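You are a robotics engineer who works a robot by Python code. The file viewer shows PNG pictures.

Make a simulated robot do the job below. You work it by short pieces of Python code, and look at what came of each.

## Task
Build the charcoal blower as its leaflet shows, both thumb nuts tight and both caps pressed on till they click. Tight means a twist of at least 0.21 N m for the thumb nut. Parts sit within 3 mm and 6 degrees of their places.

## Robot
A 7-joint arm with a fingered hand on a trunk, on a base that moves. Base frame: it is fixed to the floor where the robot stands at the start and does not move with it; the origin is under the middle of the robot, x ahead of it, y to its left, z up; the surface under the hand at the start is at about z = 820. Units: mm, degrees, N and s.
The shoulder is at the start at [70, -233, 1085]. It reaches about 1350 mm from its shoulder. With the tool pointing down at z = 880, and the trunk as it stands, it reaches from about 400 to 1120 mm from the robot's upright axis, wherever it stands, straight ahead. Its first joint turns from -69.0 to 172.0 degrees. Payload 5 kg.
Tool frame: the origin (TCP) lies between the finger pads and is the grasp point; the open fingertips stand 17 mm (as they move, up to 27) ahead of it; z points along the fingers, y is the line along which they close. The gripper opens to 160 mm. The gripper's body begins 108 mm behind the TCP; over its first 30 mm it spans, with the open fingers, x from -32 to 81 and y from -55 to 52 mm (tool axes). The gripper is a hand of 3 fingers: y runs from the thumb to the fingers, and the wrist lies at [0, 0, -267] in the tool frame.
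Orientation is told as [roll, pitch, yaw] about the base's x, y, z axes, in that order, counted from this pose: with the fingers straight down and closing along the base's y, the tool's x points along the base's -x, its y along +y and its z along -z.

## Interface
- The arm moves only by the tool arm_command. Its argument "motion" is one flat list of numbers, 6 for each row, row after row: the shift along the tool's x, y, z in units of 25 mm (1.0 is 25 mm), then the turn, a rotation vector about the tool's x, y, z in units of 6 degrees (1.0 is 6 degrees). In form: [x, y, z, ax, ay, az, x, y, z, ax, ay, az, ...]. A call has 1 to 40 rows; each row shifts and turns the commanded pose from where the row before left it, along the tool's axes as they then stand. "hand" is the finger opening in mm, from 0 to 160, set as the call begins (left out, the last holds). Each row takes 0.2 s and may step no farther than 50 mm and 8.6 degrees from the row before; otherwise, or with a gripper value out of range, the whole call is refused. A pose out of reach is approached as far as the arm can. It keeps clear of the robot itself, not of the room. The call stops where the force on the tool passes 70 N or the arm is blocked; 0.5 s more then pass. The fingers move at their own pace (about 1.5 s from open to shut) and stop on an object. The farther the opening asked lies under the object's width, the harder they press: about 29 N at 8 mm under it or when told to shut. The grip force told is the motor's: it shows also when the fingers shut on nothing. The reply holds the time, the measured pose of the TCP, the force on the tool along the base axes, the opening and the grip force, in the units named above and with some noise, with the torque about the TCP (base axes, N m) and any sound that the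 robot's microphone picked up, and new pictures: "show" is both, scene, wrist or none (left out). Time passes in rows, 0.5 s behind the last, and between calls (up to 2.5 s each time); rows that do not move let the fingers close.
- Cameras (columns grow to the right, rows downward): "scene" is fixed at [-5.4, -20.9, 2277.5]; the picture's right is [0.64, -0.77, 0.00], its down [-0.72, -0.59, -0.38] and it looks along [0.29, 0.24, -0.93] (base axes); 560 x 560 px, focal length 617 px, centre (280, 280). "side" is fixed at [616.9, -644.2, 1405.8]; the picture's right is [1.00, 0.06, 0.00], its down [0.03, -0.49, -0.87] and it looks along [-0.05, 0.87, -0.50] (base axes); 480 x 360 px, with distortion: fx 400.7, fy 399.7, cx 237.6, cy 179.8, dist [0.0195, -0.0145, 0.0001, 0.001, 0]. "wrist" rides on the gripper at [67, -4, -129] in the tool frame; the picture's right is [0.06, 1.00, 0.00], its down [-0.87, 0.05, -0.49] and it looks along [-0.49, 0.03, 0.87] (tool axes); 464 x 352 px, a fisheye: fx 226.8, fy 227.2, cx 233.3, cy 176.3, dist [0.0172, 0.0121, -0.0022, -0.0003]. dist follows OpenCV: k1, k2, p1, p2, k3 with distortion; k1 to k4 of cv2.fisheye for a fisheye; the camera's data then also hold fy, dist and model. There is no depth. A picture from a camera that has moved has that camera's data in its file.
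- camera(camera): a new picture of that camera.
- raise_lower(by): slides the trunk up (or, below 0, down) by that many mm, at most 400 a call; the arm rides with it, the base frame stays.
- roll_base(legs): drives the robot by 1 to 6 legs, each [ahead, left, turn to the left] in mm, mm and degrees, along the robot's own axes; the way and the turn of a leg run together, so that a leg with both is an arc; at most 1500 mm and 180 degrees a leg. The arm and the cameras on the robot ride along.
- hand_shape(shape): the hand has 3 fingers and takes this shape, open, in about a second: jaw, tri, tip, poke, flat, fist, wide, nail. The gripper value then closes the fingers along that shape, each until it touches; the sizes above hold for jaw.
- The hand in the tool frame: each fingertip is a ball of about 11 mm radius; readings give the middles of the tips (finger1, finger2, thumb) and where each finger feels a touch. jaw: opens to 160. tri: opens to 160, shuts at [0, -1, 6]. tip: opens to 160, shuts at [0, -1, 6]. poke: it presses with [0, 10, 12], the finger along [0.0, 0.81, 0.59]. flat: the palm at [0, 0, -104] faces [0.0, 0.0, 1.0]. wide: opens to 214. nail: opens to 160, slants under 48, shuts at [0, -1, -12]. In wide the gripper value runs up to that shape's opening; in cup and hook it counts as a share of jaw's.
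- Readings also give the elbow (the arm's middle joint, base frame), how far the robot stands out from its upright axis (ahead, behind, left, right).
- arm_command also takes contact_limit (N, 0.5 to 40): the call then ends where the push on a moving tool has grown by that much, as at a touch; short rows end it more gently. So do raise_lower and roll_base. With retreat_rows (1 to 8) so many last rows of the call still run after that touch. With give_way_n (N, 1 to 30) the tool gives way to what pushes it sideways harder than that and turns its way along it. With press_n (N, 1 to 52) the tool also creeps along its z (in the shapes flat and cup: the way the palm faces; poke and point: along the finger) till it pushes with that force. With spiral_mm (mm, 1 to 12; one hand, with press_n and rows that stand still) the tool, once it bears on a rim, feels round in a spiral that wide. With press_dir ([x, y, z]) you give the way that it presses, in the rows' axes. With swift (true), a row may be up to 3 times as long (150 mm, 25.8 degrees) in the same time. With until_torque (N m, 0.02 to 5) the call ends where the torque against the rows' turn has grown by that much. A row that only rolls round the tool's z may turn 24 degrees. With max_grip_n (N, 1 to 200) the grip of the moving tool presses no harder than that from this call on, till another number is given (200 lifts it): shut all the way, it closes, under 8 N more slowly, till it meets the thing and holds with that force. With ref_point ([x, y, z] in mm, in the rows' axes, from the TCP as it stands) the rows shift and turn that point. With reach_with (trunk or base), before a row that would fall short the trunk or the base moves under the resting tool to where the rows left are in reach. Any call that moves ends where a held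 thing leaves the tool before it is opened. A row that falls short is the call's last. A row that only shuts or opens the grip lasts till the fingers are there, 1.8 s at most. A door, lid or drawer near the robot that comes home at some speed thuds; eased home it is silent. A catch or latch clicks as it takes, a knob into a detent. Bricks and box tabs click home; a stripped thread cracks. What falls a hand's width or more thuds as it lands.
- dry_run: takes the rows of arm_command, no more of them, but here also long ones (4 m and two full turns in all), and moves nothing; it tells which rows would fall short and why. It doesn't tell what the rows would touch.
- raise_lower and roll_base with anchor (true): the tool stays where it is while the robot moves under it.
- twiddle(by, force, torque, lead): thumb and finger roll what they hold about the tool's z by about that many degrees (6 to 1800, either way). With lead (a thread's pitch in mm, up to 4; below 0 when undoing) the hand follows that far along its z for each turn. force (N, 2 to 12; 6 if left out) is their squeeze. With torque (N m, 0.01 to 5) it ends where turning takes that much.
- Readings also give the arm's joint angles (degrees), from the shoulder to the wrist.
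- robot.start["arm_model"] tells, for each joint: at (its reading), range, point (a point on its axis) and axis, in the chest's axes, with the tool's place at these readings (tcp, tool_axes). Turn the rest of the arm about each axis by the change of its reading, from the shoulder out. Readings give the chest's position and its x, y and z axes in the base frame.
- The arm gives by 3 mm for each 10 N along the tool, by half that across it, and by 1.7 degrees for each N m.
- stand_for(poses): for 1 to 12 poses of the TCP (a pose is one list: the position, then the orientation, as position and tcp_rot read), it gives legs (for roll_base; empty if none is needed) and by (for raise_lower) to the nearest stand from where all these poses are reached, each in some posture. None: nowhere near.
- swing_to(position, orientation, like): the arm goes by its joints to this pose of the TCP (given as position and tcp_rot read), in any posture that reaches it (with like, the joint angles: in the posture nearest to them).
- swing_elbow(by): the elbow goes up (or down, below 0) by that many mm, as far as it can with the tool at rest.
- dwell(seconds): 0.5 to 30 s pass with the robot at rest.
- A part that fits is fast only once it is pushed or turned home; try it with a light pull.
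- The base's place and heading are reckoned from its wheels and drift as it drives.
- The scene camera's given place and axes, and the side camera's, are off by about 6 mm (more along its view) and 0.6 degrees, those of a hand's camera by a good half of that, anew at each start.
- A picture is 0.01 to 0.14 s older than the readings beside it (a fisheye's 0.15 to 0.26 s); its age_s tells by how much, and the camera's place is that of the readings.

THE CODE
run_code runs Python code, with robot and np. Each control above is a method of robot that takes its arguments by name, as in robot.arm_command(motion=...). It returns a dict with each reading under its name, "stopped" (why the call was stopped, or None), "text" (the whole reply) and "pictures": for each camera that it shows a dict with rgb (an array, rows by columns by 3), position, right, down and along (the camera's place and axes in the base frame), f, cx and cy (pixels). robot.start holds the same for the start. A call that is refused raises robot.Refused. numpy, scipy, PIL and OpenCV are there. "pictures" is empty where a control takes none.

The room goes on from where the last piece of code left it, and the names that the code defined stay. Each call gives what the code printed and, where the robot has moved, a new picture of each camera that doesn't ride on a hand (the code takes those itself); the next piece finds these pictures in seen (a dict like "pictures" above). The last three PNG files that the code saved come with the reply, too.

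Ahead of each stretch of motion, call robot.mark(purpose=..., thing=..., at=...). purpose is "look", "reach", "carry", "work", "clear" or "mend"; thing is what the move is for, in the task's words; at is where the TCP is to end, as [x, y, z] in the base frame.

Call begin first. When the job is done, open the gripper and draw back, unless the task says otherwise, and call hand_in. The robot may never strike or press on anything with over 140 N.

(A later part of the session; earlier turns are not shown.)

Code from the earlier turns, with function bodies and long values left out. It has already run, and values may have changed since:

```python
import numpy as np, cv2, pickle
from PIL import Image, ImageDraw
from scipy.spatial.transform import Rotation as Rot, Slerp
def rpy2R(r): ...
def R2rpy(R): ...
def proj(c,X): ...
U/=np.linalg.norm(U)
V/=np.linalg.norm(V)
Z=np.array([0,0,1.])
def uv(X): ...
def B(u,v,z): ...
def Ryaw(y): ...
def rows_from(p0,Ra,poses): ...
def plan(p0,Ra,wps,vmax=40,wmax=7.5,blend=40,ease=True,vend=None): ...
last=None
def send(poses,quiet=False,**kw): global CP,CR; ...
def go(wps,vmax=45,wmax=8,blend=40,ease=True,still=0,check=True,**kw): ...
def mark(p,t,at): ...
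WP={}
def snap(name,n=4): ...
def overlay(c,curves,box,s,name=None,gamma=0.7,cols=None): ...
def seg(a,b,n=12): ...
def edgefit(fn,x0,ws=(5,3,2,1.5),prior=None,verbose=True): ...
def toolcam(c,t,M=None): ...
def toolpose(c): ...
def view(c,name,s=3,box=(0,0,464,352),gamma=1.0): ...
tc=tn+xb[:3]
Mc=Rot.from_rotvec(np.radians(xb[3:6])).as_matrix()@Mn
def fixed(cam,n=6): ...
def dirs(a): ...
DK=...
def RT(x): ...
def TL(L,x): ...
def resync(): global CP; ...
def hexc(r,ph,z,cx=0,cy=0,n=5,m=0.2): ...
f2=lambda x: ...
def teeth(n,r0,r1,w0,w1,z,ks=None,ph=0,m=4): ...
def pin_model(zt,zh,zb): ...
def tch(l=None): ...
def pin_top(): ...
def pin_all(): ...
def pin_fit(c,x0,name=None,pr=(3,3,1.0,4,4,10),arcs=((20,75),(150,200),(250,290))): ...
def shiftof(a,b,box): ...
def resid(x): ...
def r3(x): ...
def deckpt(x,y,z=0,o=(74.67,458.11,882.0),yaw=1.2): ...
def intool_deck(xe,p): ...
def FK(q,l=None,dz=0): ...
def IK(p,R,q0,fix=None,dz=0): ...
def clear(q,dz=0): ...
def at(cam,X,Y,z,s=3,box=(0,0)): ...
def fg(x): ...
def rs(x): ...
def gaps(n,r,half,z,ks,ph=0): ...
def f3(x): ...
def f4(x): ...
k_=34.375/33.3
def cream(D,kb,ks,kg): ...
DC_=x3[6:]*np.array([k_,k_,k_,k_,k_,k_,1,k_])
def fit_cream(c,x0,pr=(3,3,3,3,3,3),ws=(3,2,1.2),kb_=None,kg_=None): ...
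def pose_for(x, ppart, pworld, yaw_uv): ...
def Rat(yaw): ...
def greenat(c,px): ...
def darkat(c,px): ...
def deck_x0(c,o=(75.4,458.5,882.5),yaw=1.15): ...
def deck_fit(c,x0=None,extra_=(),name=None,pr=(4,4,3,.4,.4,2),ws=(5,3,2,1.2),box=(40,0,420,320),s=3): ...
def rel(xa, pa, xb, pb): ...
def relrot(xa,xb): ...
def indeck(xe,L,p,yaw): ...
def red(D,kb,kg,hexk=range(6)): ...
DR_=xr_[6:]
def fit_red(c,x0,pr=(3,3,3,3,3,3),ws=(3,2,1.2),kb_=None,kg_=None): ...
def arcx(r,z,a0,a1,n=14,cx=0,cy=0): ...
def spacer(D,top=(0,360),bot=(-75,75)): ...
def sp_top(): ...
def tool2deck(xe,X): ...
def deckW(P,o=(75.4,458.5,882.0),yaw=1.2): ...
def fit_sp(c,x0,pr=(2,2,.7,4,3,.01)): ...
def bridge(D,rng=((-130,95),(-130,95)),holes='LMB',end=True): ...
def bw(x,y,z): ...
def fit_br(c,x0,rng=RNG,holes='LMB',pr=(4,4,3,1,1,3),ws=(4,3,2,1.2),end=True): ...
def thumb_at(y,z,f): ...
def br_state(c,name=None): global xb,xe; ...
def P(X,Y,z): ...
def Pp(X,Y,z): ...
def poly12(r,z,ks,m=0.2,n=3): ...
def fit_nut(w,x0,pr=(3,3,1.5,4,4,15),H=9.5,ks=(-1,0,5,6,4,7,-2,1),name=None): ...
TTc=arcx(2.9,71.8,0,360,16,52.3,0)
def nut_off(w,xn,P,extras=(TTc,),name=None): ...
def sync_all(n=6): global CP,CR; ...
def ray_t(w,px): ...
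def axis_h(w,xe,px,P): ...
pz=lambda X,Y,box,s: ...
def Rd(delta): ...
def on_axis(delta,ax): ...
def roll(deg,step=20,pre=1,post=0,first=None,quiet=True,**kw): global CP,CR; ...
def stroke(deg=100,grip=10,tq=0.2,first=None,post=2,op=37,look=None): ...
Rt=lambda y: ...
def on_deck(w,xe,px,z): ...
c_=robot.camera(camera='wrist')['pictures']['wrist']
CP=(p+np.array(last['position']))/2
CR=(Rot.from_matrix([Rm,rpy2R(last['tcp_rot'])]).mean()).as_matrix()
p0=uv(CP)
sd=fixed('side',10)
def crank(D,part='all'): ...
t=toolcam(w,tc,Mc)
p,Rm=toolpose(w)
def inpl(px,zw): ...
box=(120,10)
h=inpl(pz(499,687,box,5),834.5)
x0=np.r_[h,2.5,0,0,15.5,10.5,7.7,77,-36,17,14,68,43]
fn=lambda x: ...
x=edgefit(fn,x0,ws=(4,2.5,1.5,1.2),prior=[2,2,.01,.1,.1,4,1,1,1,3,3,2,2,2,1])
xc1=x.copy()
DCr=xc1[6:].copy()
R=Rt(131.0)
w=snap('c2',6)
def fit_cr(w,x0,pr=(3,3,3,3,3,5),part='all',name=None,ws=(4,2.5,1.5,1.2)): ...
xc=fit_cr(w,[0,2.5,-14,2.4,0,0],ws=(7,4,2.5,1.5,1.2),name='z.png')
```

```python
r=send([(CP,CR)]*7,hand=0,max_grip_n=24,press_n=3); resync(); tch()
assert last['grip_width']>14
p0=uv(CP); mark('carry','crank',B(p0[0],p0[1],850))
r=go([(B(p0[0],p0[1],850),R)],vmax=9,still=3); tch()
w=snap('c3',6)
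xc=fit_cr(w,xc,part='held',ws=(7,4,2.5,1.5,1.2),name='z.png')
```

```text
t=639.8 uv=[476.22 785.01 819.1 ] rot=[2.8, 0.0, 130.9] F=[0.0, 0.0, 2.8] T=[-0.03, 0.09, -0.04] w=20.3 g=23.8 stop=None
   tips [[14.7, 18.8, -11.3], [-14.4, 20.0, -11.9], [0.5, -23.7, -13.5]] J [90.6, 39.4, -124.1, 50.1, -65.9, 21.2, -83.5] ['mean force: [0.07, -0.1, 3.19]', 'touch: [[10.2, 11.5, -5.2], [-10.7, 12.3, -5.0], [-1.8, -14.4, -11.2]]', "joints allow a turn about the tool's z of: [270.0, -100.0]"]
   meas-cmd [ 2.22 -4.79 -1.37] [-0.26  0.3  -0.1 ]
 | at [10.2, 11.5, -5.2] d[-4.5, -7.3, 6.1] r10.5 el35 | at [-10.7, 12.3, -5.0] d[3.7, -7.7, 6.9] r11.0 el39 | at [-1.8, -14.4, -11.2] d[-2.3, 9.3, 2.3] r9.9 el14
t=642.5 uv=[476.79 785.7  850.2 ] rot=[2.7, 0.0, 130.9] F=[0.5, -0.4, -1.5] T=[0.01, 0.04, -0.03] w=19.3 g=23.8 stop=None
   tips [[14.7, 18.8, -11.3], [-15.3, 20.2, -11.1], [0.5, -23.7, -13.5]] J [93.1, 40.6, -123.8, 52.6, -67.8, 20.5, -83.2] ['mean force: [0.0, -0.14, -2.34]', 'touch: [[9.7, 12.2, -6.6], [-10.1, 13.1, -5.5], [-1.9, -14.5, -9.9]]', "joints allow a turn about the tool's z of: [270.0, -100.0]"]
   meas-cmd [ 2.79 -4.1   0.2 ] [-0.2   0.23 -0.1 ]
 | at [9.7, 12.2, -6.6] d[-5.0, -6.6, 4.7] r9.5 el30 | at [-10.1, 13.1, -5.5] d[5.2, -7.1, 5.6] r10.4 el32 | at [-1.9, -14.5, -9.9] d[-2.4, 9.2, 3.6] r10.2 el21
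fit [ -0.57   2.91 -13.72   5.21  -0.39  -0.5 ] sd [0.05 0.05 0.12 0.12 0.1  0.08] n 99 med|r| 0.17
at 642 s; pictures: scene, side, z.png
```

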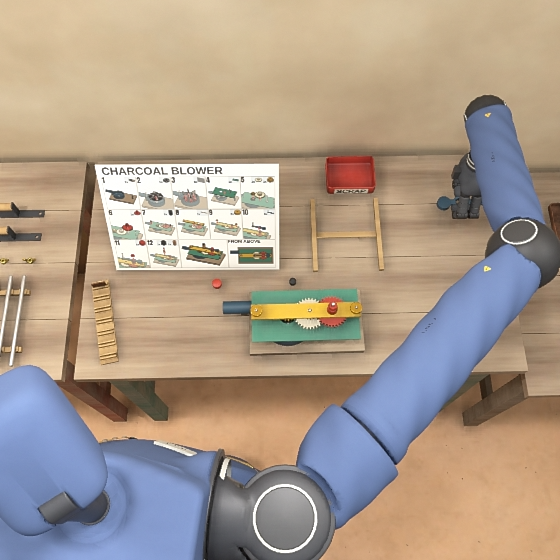

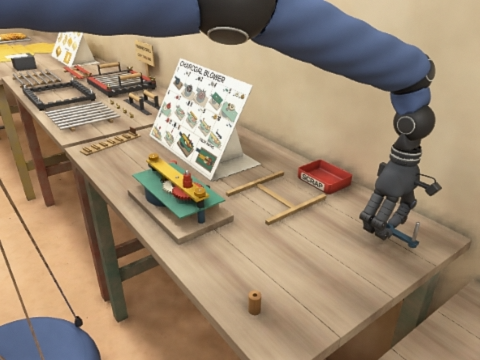

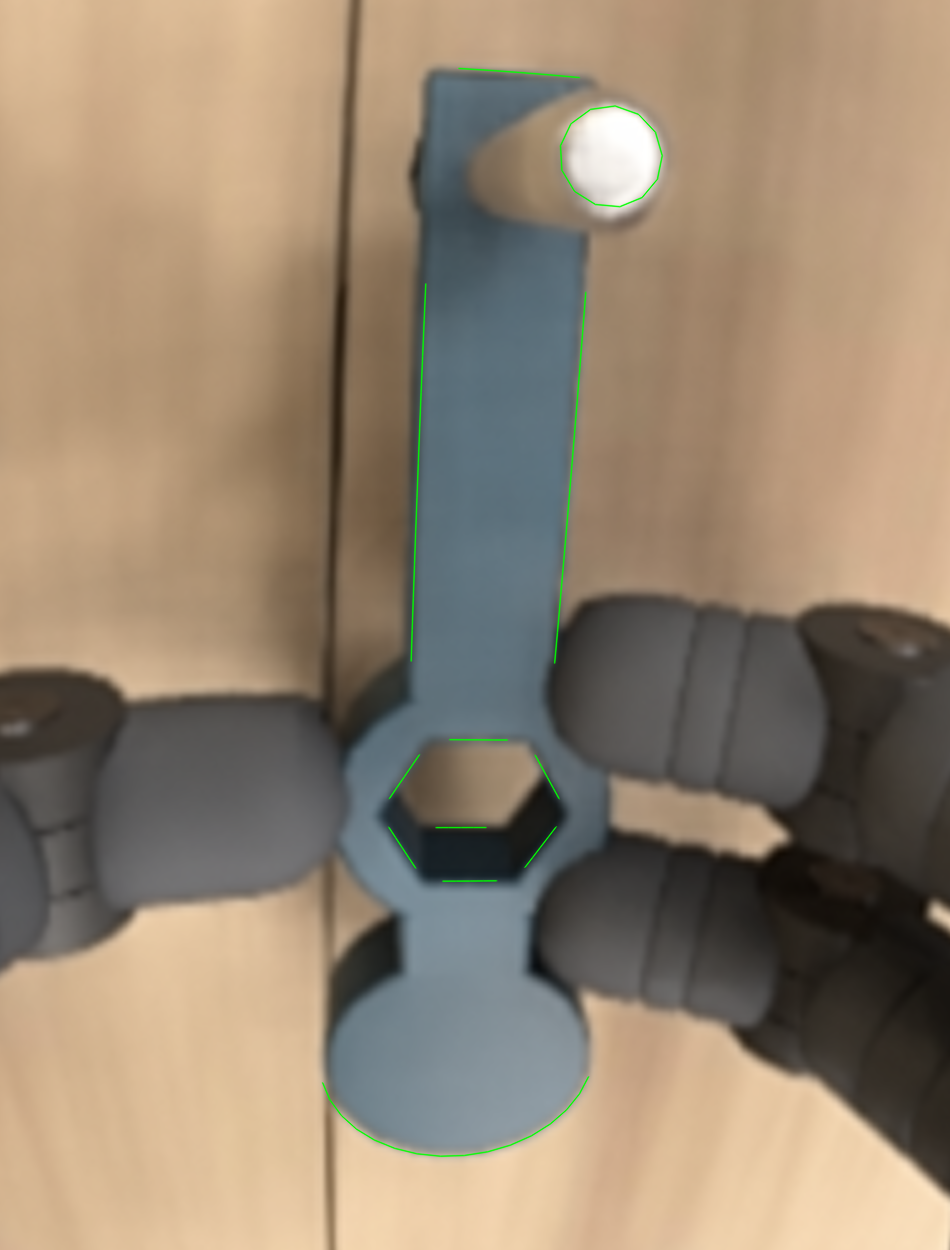

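```python
outs=[]
for k,o,ex in (('t18',(80.4,459.9,881.6),[TTc]),('t15',(77,460.5,882),[]),('t16',(77,460.5,882),[])):
    c=WP[k]; xe_=deck_fit(c,deck_x0(c,o=o,yaw=1.8),ex,None,pr=(5,5,3,.1,.1,3),ws=(8,5,3,2,1.2)); t=toolcam(c,tc,Mc)
    fn=lambda y:[(t,l) for l in TL(hexc(y[1],30+y[0],y[2],52.3+y[3],y[4],n=5,m=0.15)+[arcx(2.9,71.8,0,360,14,52.3+y[5],y[6])],xe_)]
    y=edgefit(fn,np.array([-2,9.6,61,0,0,0,0.]),ws=(3,2,1.2),prior=[10,1,2,.5,.5,.5,.5]); print(k,y)
    pc=proj(t,TL([np.array([[52.3,0,58]])],xe_)[0])[0].astype(int)
    outs.append(overlay(t,[l for _,l in fn(y)],(pc[0]-28,pc[1]-35,pc[0]+28,pc[1]+35),10,None,0.8))
Image.fromarray(np.hstack(outs)).save('z.png')
```

```text
fit [-93.73 -42.87  33.41   0.04   0.48  25.76] sd [0.09 0.1  0.15 0.08 0.1  0.06] n 94 med|r| 0.11
deck origin [ 80.42 459.91 881.59] yaw 1.77
fit [-5.63 10.4  63.03 -0.06  0.01 -0.38  0.03] sd [1.55 0.1  0.41 0.48 0.16 0.14 0.16] n 49 med|r| 0.18
t18 [-5.63 10.4  63.03 -0.06  0.01 -0.38  0.03]
fit [-57.9  -88.13  32.72   0.07  -0.05  57.07] sd [0.06 0.09 0.13 0.1  0.09 0.03] n 118 med|r| 0.10
deck origin [ 79.16 460.53 882.88] yaw 1.73
fit [-3.83 10.38 63.09 -0.33  0.46 -0.81 -0.01] sd [1.04 0.09 0.69 0.65 0.41 0.1  0.13] n 50 med|r| 0.12
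t15 [-3.83 10.38 63.09 -0.33  0.46 -0.81 -0.01]
fit [-57.57 -88.71  33.15   0.06  -0.08  57.46] sd [0.05 0.08 0.13 0.1  0.11 0.03] n 122 med|r| 0.09
deck origin [ 78.84 461.12 882.45] yaw 1.33
fit [-4.78 10.37 63.18 -0.25  0.28 -0.83 -0.05] sd [1.12 0.08 0.56 0.52 0.34 0.11 0.13] n 49 med|r| 0.17
t16 [-4.78 10.37 63.18 -0.25  0.28 -0.83 -0.05]
at 642 s; pictures: z.png
```

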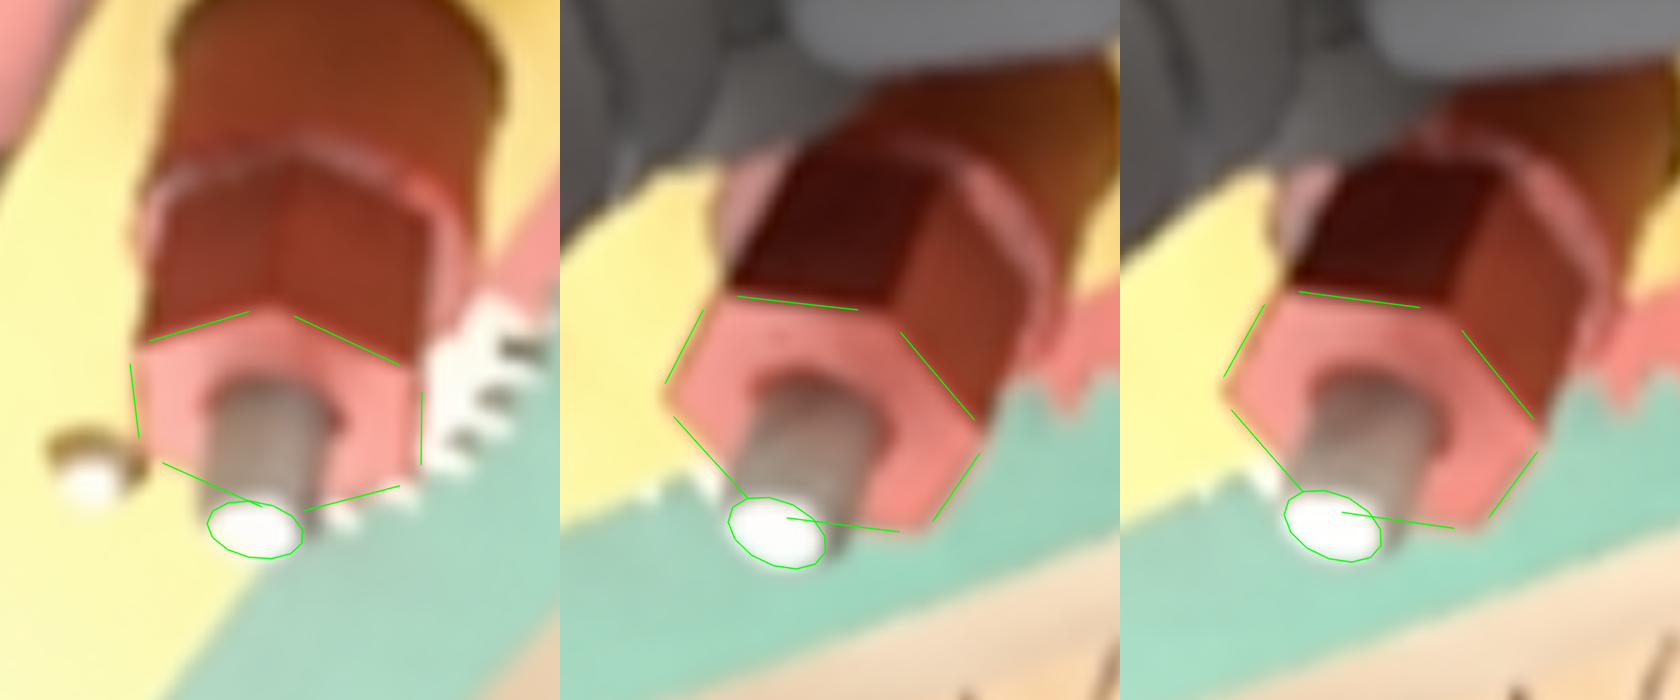

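```python
xcr=xc.copy(); xcr[3]=4.4; xcr[4]=-0.2
HC=12.0; hexang=-4.5
pin=deckpt(52.2,0,71.8+14,o=(77,460.8,882.5),yaw=1.8)
tg,R=pose_for(xcr,[0,0,-HC],pin,180+1.8+hexang); print(uv(tg),R2rpy(R))
Rc=R.copy(); yf=R2rpy(R)[2]
wps=[(B(465,780,930),Rat(118)),(B(370,680,985),Rat(65)),(B(240,550,995),Rat(5)),(tg+Z*22+U*12+V*10,Rat(yf+12)),(tg,R)]
ps=plan(CP,CR,wps,vmax=45,wmax=8.2,blend=35); print(len(ps))
d=robot.dry_run(motion=rows_from(CP,CR,ps)); print(d['text']); assert 'every row is in reach' in d['text']
mark('carry','crank',tg)
r=send(ps+[ps[-1]]*3); tch()
w=snap('c4',8)
xe=deck_fit(w,deck_x0(w,o=(77,460.8,882.5),yaw=1.8),[],'wr.png',pr=(5,5,4,.1,.1,3),ws=(8,5,3,2,1.2),box=(40,0,420,350))
xc=fit_cr(w,xc,part='held',name='z.png')
```

```text
[128.45 460.63 966.4 ] [  4.4    0.22 -53.76]
25
every row is in reach
fingertips at the last pose, as now bent (base frame): [[441.0, 215.0, 979.0], [459.0, 191.0, 978.0], [415.0, 178.0, 978.0]]
t=648.6 uv=[127.25 457.65 966.7 ] rot=[4.2, 0.3, -54.2] F=[-0.6, -1.3, -2.5] T=[-0.01, 0.01, -0.02] w=18.8 g=23.9 stop=None
   tips [[14.6, 17.8, -11.8], [-15.3, 20.2, -11.1], [0.0, -23.8, -13.2]] J [105.7, 57.1, -115.6, 135.3, -74.1, -7.0, 162.8] ['mean force: [-0.07, -0.2, -2.46]', 'touch: [[9.7, 10.6, -4.8], [-10.2, 13.2, -5.1], [-2.4, -15.4, -10.1]]', "joints allow a turn about the tool's z of: [10.0, -330.0]"]
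   meas-cmd [-1.2  -2.98  0.3 ] [-0.05  0.21 -0.44]
 | at [9.7, 10.6, -4.8] d[-4.9, -7.2, 7.0] r11.2 el39 | at [-10.2, 13.2, -5.1] d[5.1, -7.0, 6.0] r10.5 el35 | at [-2.4, -15.4, -10.1] d[-2.4, 8.4, 3.1] r9.3 el20
fit [ 51.29  -4.18  83.14  -0.04  -6.73 174.58] sd [4.97 0.46 0.13 0.09 0.1  0.06] n 71 med|r| 0.09
deck origin [ 77.05 465.72 883.38] yaw 2.08
fit [ -1.01   2.56 -13.43   4.02   0.11  -2.56] sd [0.05 0.04 0.11 0.18 0.1  0.09] n 98 med|r| 0.20
at 649 s; pictures: scene, side, wr.png, z.png
```

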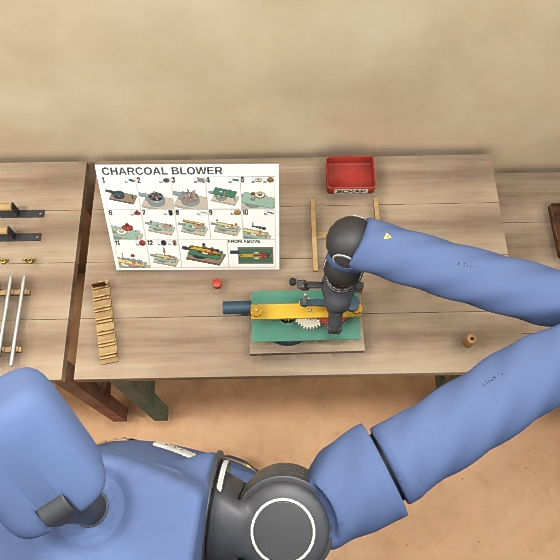

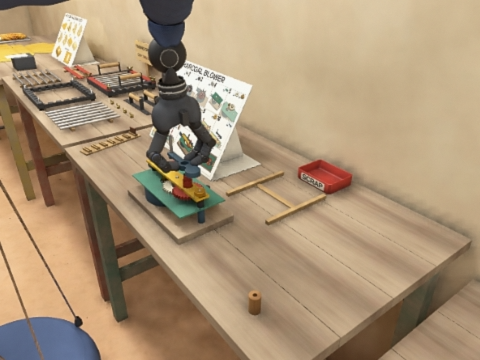

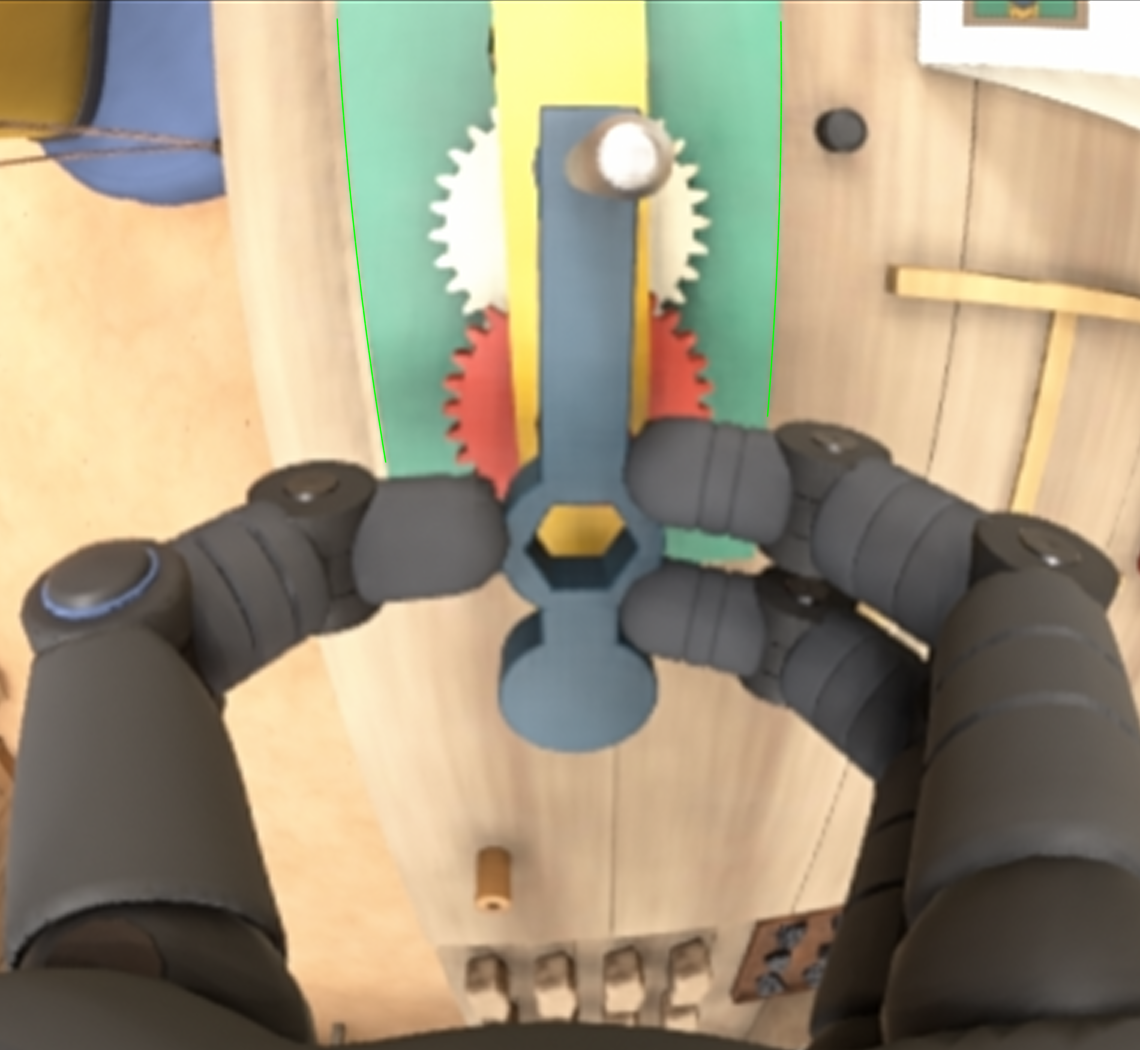

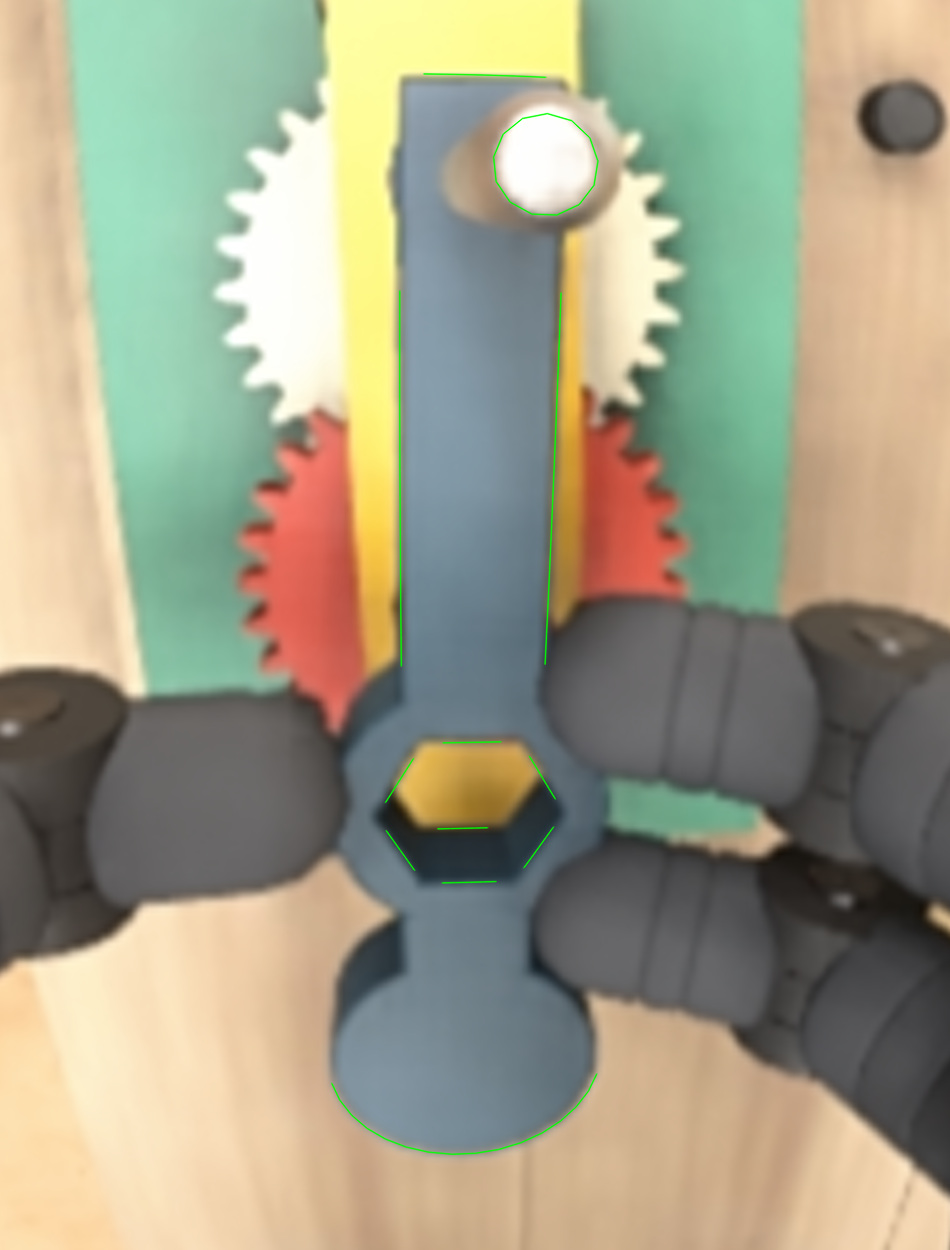

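```python
KS=[5,6,7,8,9,10,20,21,22,23,24,25]
def gearcurves(phc,zc,phr,zr,kc=KS,kr=(8,9,10,11,19,20,21,22)):
    Lc=teeth(30,34.6*k_,37.4*k_,DC_[0],DC_[1],zc,kc,phc,3)
    Lr=[l+np.array([52.3,0,0]) for l in teeth(30,35.7,38.6,DR_[0],DR_[1],zr,kr,phr,3)]
    return Lc+Lr
def deck_fit2(w,x0,y0,name=None,kr=(8,9,10,11,19,20,21,22),ws=(2.5,1.8,1.2),extra=()):
    t=toolcam(w,tc,Mc); D=DK
    E=[]
    for sg in (1,-1):
        l=seg([D['x0']+4,sg*D['w'],0],[D['x1']-4,sg*D['w'],0],70); nn=np.array([0,-sg,0.])
        ok=greenat(w,proj(t,TL([l+nn*2.5],x0)[0]))&greenat(w,proj(t,TL([l+nn*4.5],x0)[0]))&~darkat(w,proj(t,TL([l-nn*2.5],x0)[0])); ok&=np.roll(ok,1)&np.roll(ok,-1)
        idx=np.flatnonzero(ok)
        E+=[l[g] for g in np.split(idx,np.flatnonzero(np.diff(idx)>1)+1) if len(g)>2]
    fn=lambda x:[(t,l) for l in TL(E+gearcurves(*x[6:10],kr=kr)+list(extra),x)]
    x=edgefit(fn,np.r_[x0[:6],y0],ws=ws,prior=[3,3,3,.15,.15,1,4,1.5,4,.7])
    if name: overlay(t,[l for _,l in fn(x)],(100,0,300,220),6,name,1.0)
    return x
best=None
for dx in (-2,0,2):
    x0=xe.copy(); x0[0]+=dx
    x=deck_fit2(w,x0,[-3.5,9,-10.5,22.4])
x=deck_fit2(w,x[:6],x[6:],'z.png'); xg=x.copy()
xcr=xc.copy(); xcr[3]-=0.8; xcr[4]+=0.19
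print('hole bottom - hex top',tool2deck(x[:6],RT(xcr)@np.array([0,0,-HC])+xcr[:3])-np.array([52.2,0,63]),'rot',relrot(xcr,x[:6]))
t=toolcam(w,tc,Mc); overlay(t,TL([seg([DK['x1'],-60,0],[DK['x1'],60,0],30)],x[:6]),(200,160,280,210),10,'wr.png',1.0);
```

```text
fit [ 48.97  -4.49  83.36   0.01  -4.46 174.66  -2.75  13.51 -11.84  18.72] sd [0.08 0.07 0.12 0.14 0.29 0.05 0.1  0.76 0.11 0.34] n 186 med|r| 0.11
fit [ 52.57  -4.32  83.14  -0.05  -6.65 174.59  -2.92  15.14  -9.45  24.74] sd [0.08 0.04 0.12 0.13 0.15 0.05 0.12 0.9  0.08 0.28] n 201 med|r| 0.10
fit [ 52.69  -4.29  83.15  -0.04  -6.75 174.57  -2.8   15.27 -11.01  22.08] sd [0.08 0.04 0.12 0.13 0.13 0.05 0.1  0.77 0.11 0.32] n 194 med|r| 0.10
fit [ 52.71  -4.29  83.13  -0.04  -6.78 174.56  -2.83  15.79 -11.03  22.05] sd [0.08 0.04 0.11 0.13 0.14 0.05 0.1  0.71 0.11 0.3 ] n 195 med|r| 0.10
hole bottom - hex top [ 1.55 -5.39 21.58] rot [  0.58  -1.93 177.26]
at 649 s; pictures: z.png, wr.png
```

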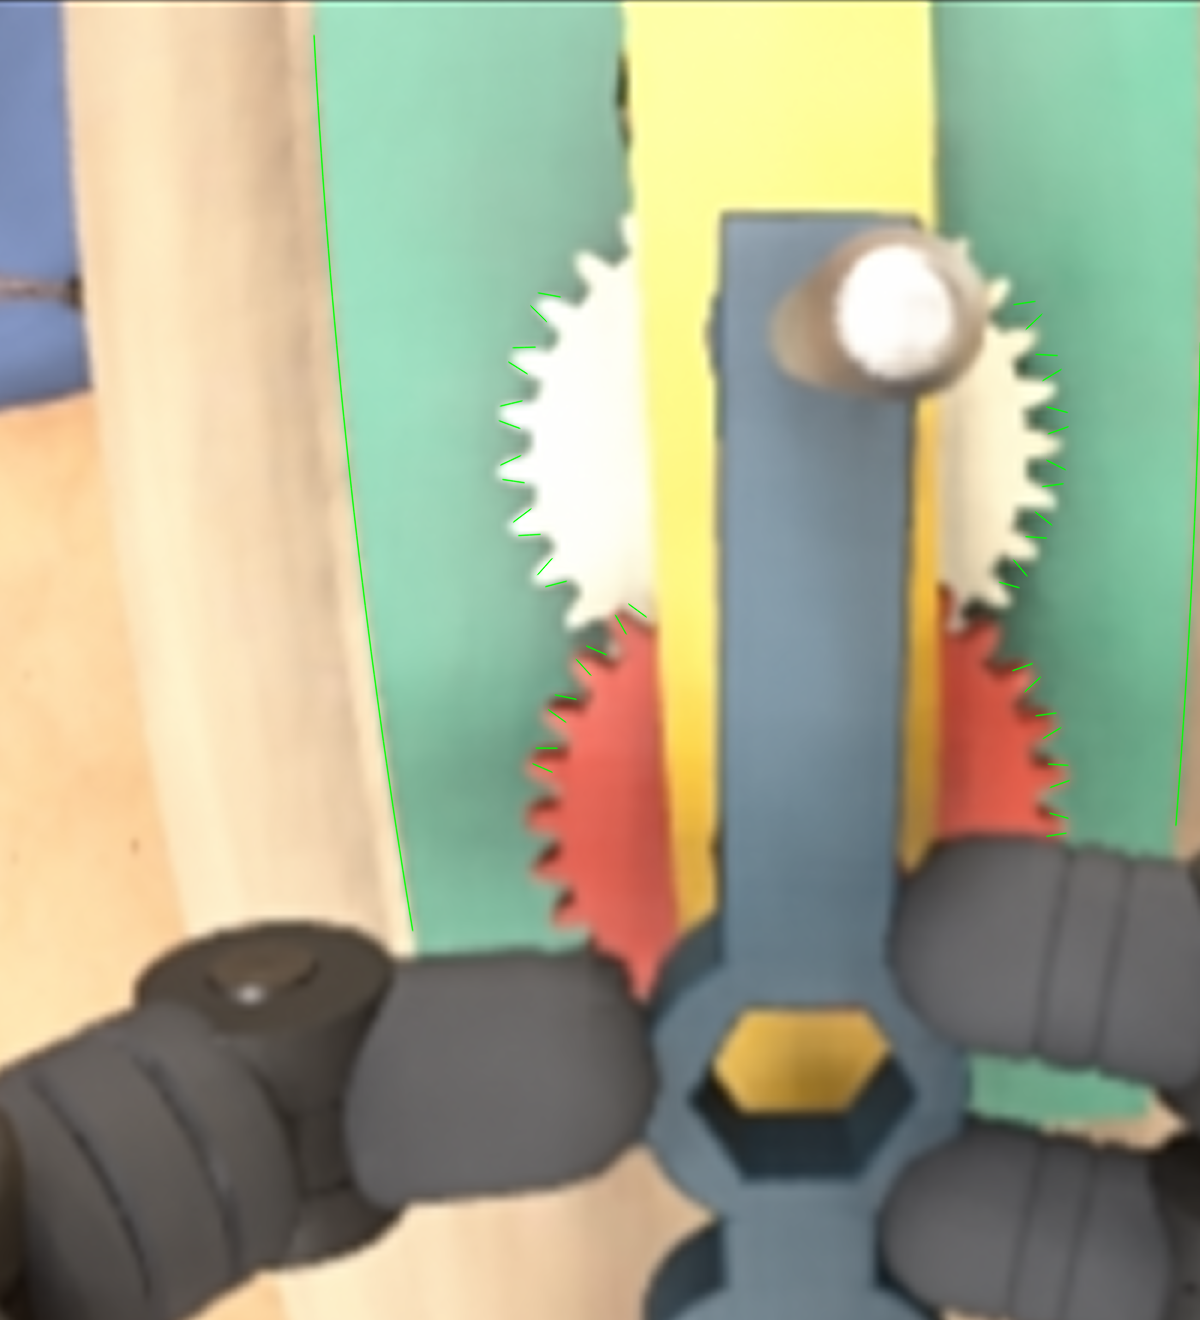

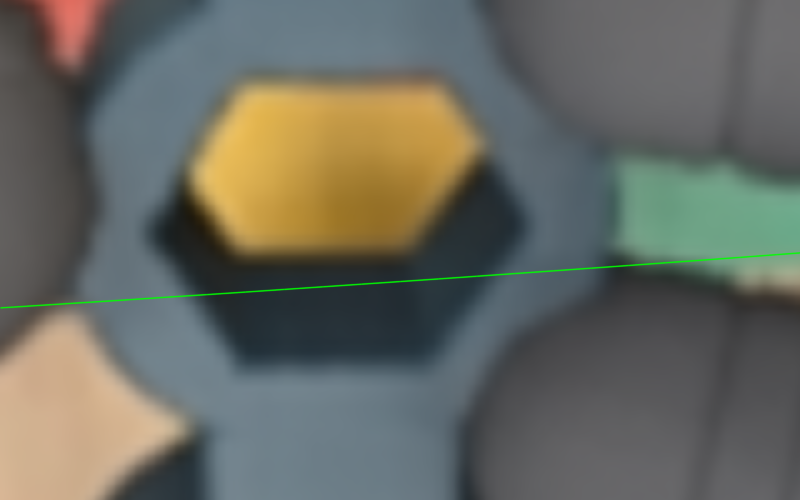

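```python
for phc,phr in ((-5.8,-14),(0.2,-8),(0.2,-14),(-5.8,-8)):
    x0=xg[:6].copy(); x0[0]=50.8
    x=deck_fit2(w,x0,[phc,12,phr,22.4],ws=(1.8,1.2))
```

```text
fit [ 50.7   -4.37  83.29  -0.02  -5.65 174.6   -5.54  12.75 -13.79  21.35] sd [0.05 0.06 0.12 0.13 0.25 0.05 0.08 0.53 0.12 0.31] n 199 med|r| 0.10
fit [ 51.14  -4.17  83.15  -0.03  -6.67 174.6    0.2   20.5   -7.39  24.72] sd [0.11 0.05 0.12 0.13 0.18 0.05 0.13 0.91 0.1  0.38] n 187 med|r| 0.15
fit [ 51.14  -4.14  83.16  -0.03  -6.76 174.58   0.17  20.37 -13.89  22.66] sd [0.1  0.05 0.12 0.13 0.14 0.05 0.13 0.84 0.11 0.38] n 186 med|r| 0.17
fit [ 50.69  -4.35  83.24  -0.02  -5.71 174.62  -5.52  12.56  -7.63  23.73] sd [0.05 0.05 0.12 0.13 0.24 0.05 0.08 0.52 0.11 0.27] n 202 med|r| 0.11
at 649 s; pictures: none, as the robot has not moved
```

```python
xg=x.copy(); xe=xg[:6]
q=tool2deck(xe,RT(xcr)@np.array([0,0,-HC])+xcr[:3])-np.array([52.2,0,63]); print(q, 'crank up in deck',RT(xe).T@RT(xcr)[:,2], 'dir',np.degrees(np.arctan2(*(RT(xe).T@RT(xcr)[:,0])[[1,0]])))
hb=CP+CR@(RT(xcr)@np.array([0,0,-HC])+xcr[:3]); e,n=dirs(2.0)
tgt=hb-e*q[0]-n*q[1]*0.93-Z*(q[2]-3)
tg,R=pose_for(xcr,[0,0,-HC],tgt,180+2.05-3.3); print(uv(tg),R2rpy(R))
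mark('carry','crank',tg)
r=go([(tg+Z*14,R),(tg,R)],vmax=6,blend=3,still=3); tch()
w=snap('c5',8)
xc=fit_cr(w,xc,part='held')
xe=deck_fit(w,deck_x0(w,o=(77.6,465.5,883.3),yaw=2.05),[],None,pr=(.5,5,4,.1,.1,3),ws=(5,3,2,1.2))
xg=deck_fit2(w,xe,xg[6:],'z.png',ws=(1.8,1.2)); xe=xg[:6]
xcr=xc.copy(); xcr[3]-=0.8; xcr[4]+=0.19
q=tool2deck(xe,RT(xcr)@np.array([0,0,-HC])+xcr[:3])-np.array([52.2,0,63]); print(q, 'crank up in deck',RT(xe).T@RT(xcr)[:,2], 'dir',np.degrees(np.arctan2(*(RT(xe).T@RT(xcr)[:,0])[[1,0]])))
t=toolcam(w,tc,Mc); overlay(t,TL(hexc(10.2,30-3.3,63,52.2,0,m=0)+[arcx(2.9,71.8,0,360,14,52.2,0),seg([DK['x1'],-60,0],[DK['x1'],60,0],30)],xe),(195,140,275,210),13,'wr.png',1.0);
```

```text
[-0.42 -4.09 21.75] crank up in deck [ 0.01 -0.01  1.  ] dir 177.28789598261935
[128.73 464.42 947.68] [  3.22  -0.23 -54.39]
t=650.3 uv=[128.87 462.14 947.5 ] rot=[3.1, -0.4, -54.7] F=[-0.4, -0.4, -2.2] T=[0.02, 0.01, 0.0] w=18.8 g=23.9 stop=None
   tips [[14.6, 17.8, -11.8], [-15.3, 20.2, -11.1], [0.0, -23.8, -13.2]] J [103.7, 56.0, -116.1, 133.4, -73.7, -7.7, 162.5] ['mean force: [-0.07, 0.02, -2.42]', 'touch: [[8.8, 10.9, -5.2], [-10.4, 12.7, -5.6], [-2.0, -14.7, -9.8]]', "joints allow a turn about the tool's z of: [10.0, -330.0]"]
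   meas-cmd [ 0.15 -2.28 -0.18] [-0.21 -0.   -0.31]
 | at [8.8, 10.9, -5.2] d[-5.8, -6.9, 6.6] r11.2 el36 | at [-10.4, 12.7, -5.6] d[4.9, -7.5, 5.5] r10.5 el32 | at [-2.0, -14.7, -9.8] d[-2.0, 9.1, 3.4] r9.9 el20
fit [ -1.03   2.49 -13.32   4.41   0.05  -2.82] sd [0.05 0.04 0.11 0.17 0.09 0.09] n 98 med|r| 0.19
fit [ 52.31  -6.46  63.85   0.63  -4.88 174.01] sd [0.3  0.05 0.12 0.1  0.1  0.06] n 67 med|r| 0.09
deck origin [ 76.6  465.04 883.36] yaw 2.11
fit [ 52.25  -6.68  63.86   0.69  -4.03 174.07  -5.55  12.6   -7.68  24.3 ] sd [0.05 0.05 0.11 0.15 0.2  0.06 0.08 0.43 0.11 0.24] n 193 med|r| 0.11
[ 0.95 -0.1   2.82] crank up in deck [-0.    0.02  1.  ] dir 176.92295915568894
at 650 s; pictures: scene, side, z.png, wr.png
```

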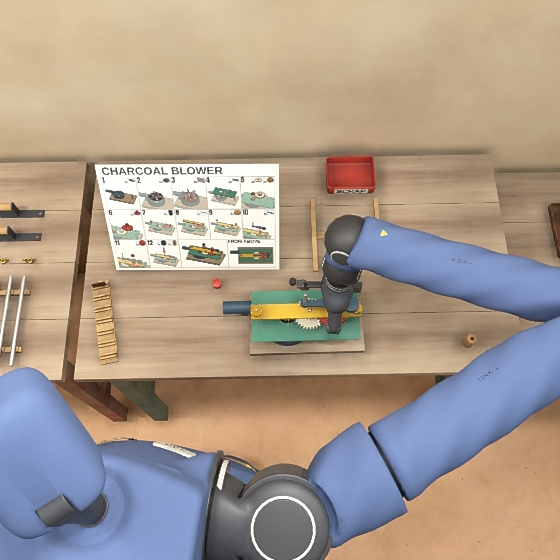

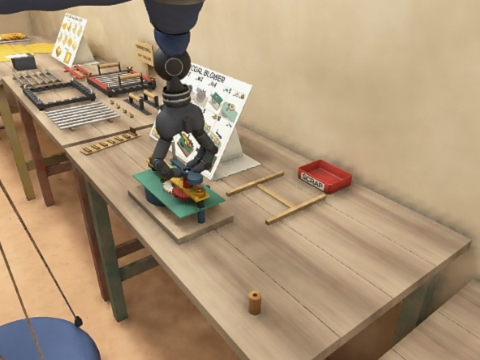

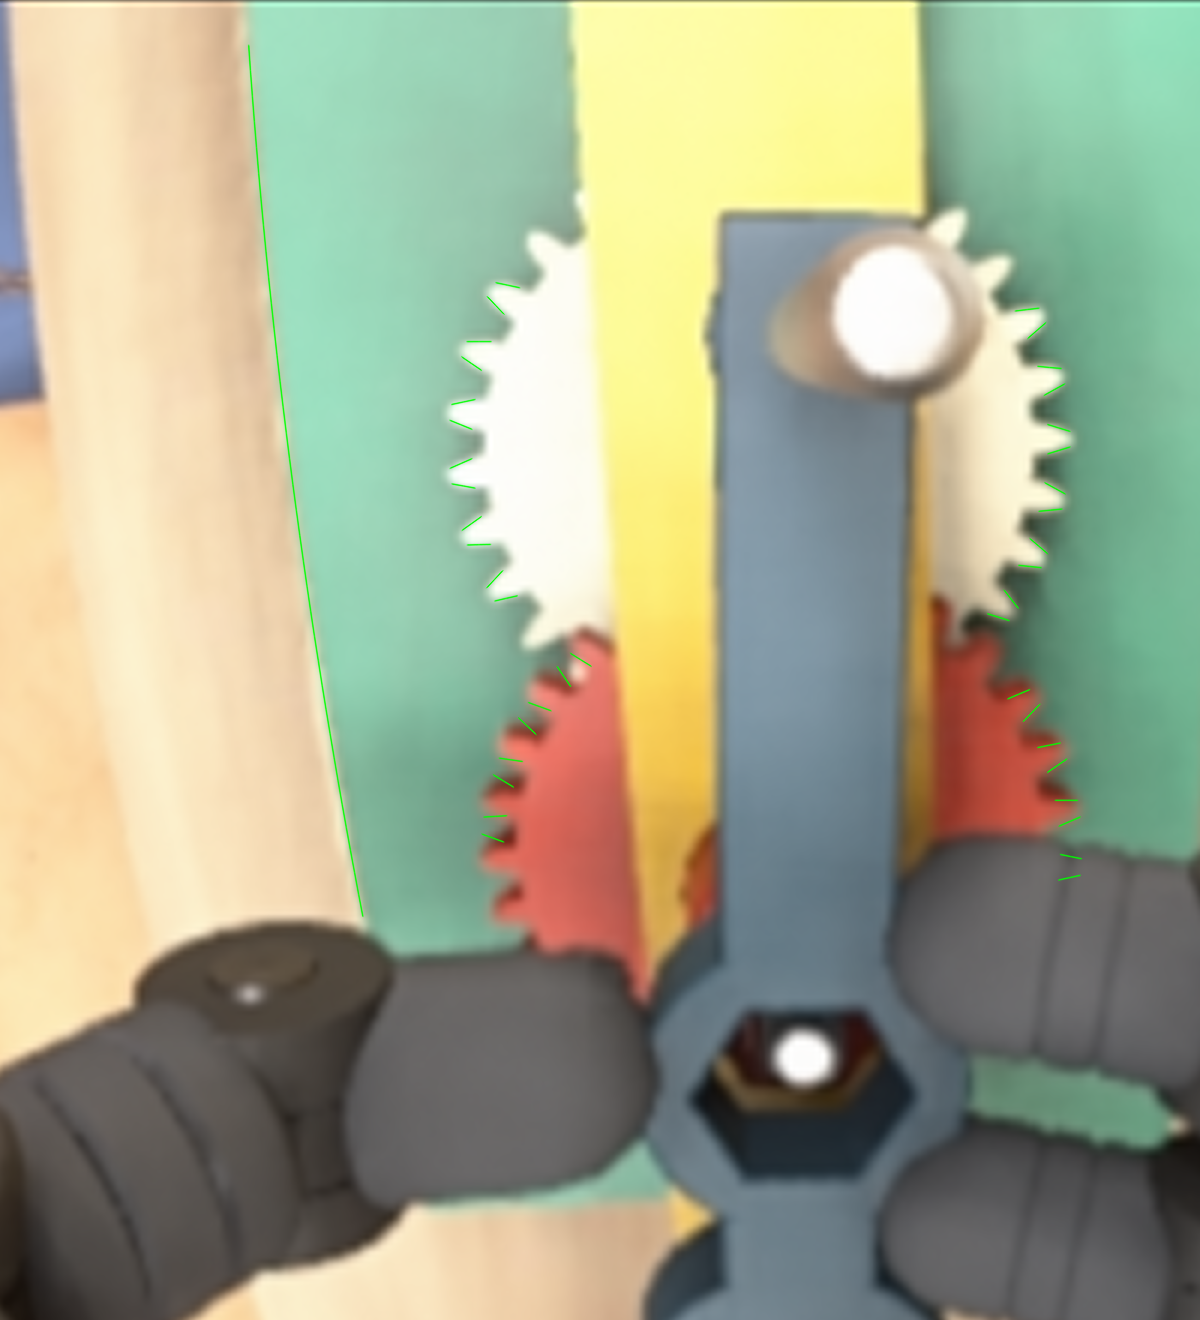

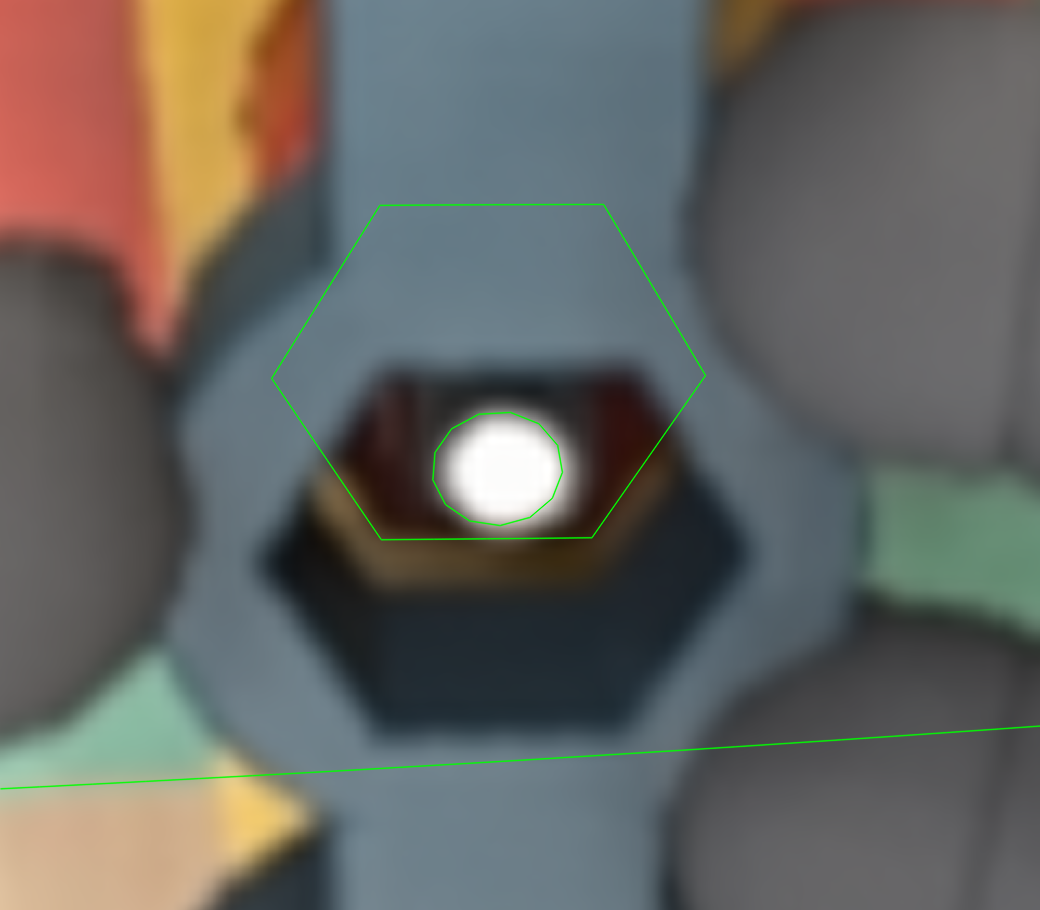

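```python
hb=CP+CR@(RT(xcr)@np.array([0,0,-HC])+xcr[:3])
tgt=hb-e*0.8+n*0.25-Z*1.0
p1,R=pose_for(xcr,[0,0,-HC],tgt,180+2.1-4.2); print(uv(p1-CP),R2rpy(R))
tg=p1-Z*17; mark('carry','crank',p1-Z*14)
ps=[(p1,R)]*2+plan(p1,R,[(tg,R)],vmax=1.5,ease=False)
r=send(ps,contact_limit=4)
if r['stopped']: resync()
tch()
def cr_state(name):
    global w,xc,xe,xg,xcr,q
    w=snap(name,8)
    xc=fit_cr(w,xc,part='held')
    xe=deck_fit(w,deck_x0(w,o=(77.0,465.0,883.3),yaw=2.1),[],None,pr=(.5,5,5,.1,.1,3),ws=(8,5,3,2,1.2))
    xg=deck_fit2(w,xe,np.r_[xg[6:8],-10.8,22.4],None,ws=(1.8,1.2),extra=[TTc]); xe=xg[:6]
    xcr=xc.copy(); xcr[3]-=0.8; xcr[4]+=0.19
    q=tool2deck(xe,RT(xcr)@np.array([0,0,-HC])+xcr[:3])-np.array([52.2,0,63]); print(q, 'crank up in deck',RT(xe).T@RT(xcr)[:,2], 'dir',np.degrees(np.arctan2(*(RT(xe).T@RT(xcr)[:,0])[[1,0]])))
    t=toolcam(w,tc,Mc); overlay(t,TL(hexc(10.2,30-4.2,63,52.2,0,m=0)+[arcx(2.9,71.8,0,360,14,52.2,0),seg([DK['x1'],-60,0],[DK['x1'],60,0],30)],xe),(195,140,275,220),13,'wr.png',0.8)
cr_state('c6')
```

```text
[-0.84  0.25 -1.01] [  3.62  -0.15 -55.49]
t=651.6 uv=[128.39 462.02 947.1 ] rot=[3.5, -0.2, -55.7] F=[-0.5, -1.4, -0.7] T=[0.02, 0.03, 0.0] w=18.8 g=24.3 stop=stopped in row 4: the force on the tool changed by as much as was asked; the commanded pose now lies on the row's line, as far along as the tool got
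   tips [[14.6, 17.8, -11.8], [-14.9, 19.5, -11.6], [0.0, -23.8, -13.2]] J [103.5, 56.1, -115.9, 133.5, -73.7, -8.2, 163.5] ['touch: [[8.5, 10.4, -4.2], [-10.3, 13.3, -5.8], [-2.8, -15.9, -10.2]]', "joints allow a turn about the tool's z of: [10.0, -330.0]", "stopped in row 4: the force on the tool changed by as much as was asked; the commanded pose now lies on the row's line, as far along as the tool got"]
   meas-cmd [ 0.5  -2.65 17.43] [-0.11  0.07 -0.21]
 | at [8.5, 10.4, -4.2] d[-6.1, -7.4, 7.6] r12.2 el38 | at [-10.3, 13.3, -5.8] d[4.6, -6.2, 5.8] r9.7 el37 | at [-2.8, -15.9, -10.2] d[-2.8, 7.9, 3.0] r8.9 el20
fit [ -1.11   2.4  -13.49   4.53   0.27  -3.22] sd [0.05 0.04 0.1  0.14 0.08 0.08] n 99 med|r| 0.12
fit [ 56.02  -9.03  63.53   0.57  -5.45 173.  ] sd [0.5  0.08 0.11 0.1  0.1  0.06] n 63 med|r| 0.01
deck origin [ 71.81 464.48 882.58] yaw 2.00
fit [ 55.9   -9.02  63.61   0.59  -5.53 173.02  -5.42  21.36 -11.55  22.11] sd [0.1  0.04 0.1  0.13 0.13 0.05 0.13 0.87 0.14 0.33] n 172 med|r| 0.17
[ 4.9  -0.42  2.83] crank up in deck [0. 0. 1.] dir 176.3345779309578
at 652 s; pictures: scene, side, wr.png
```

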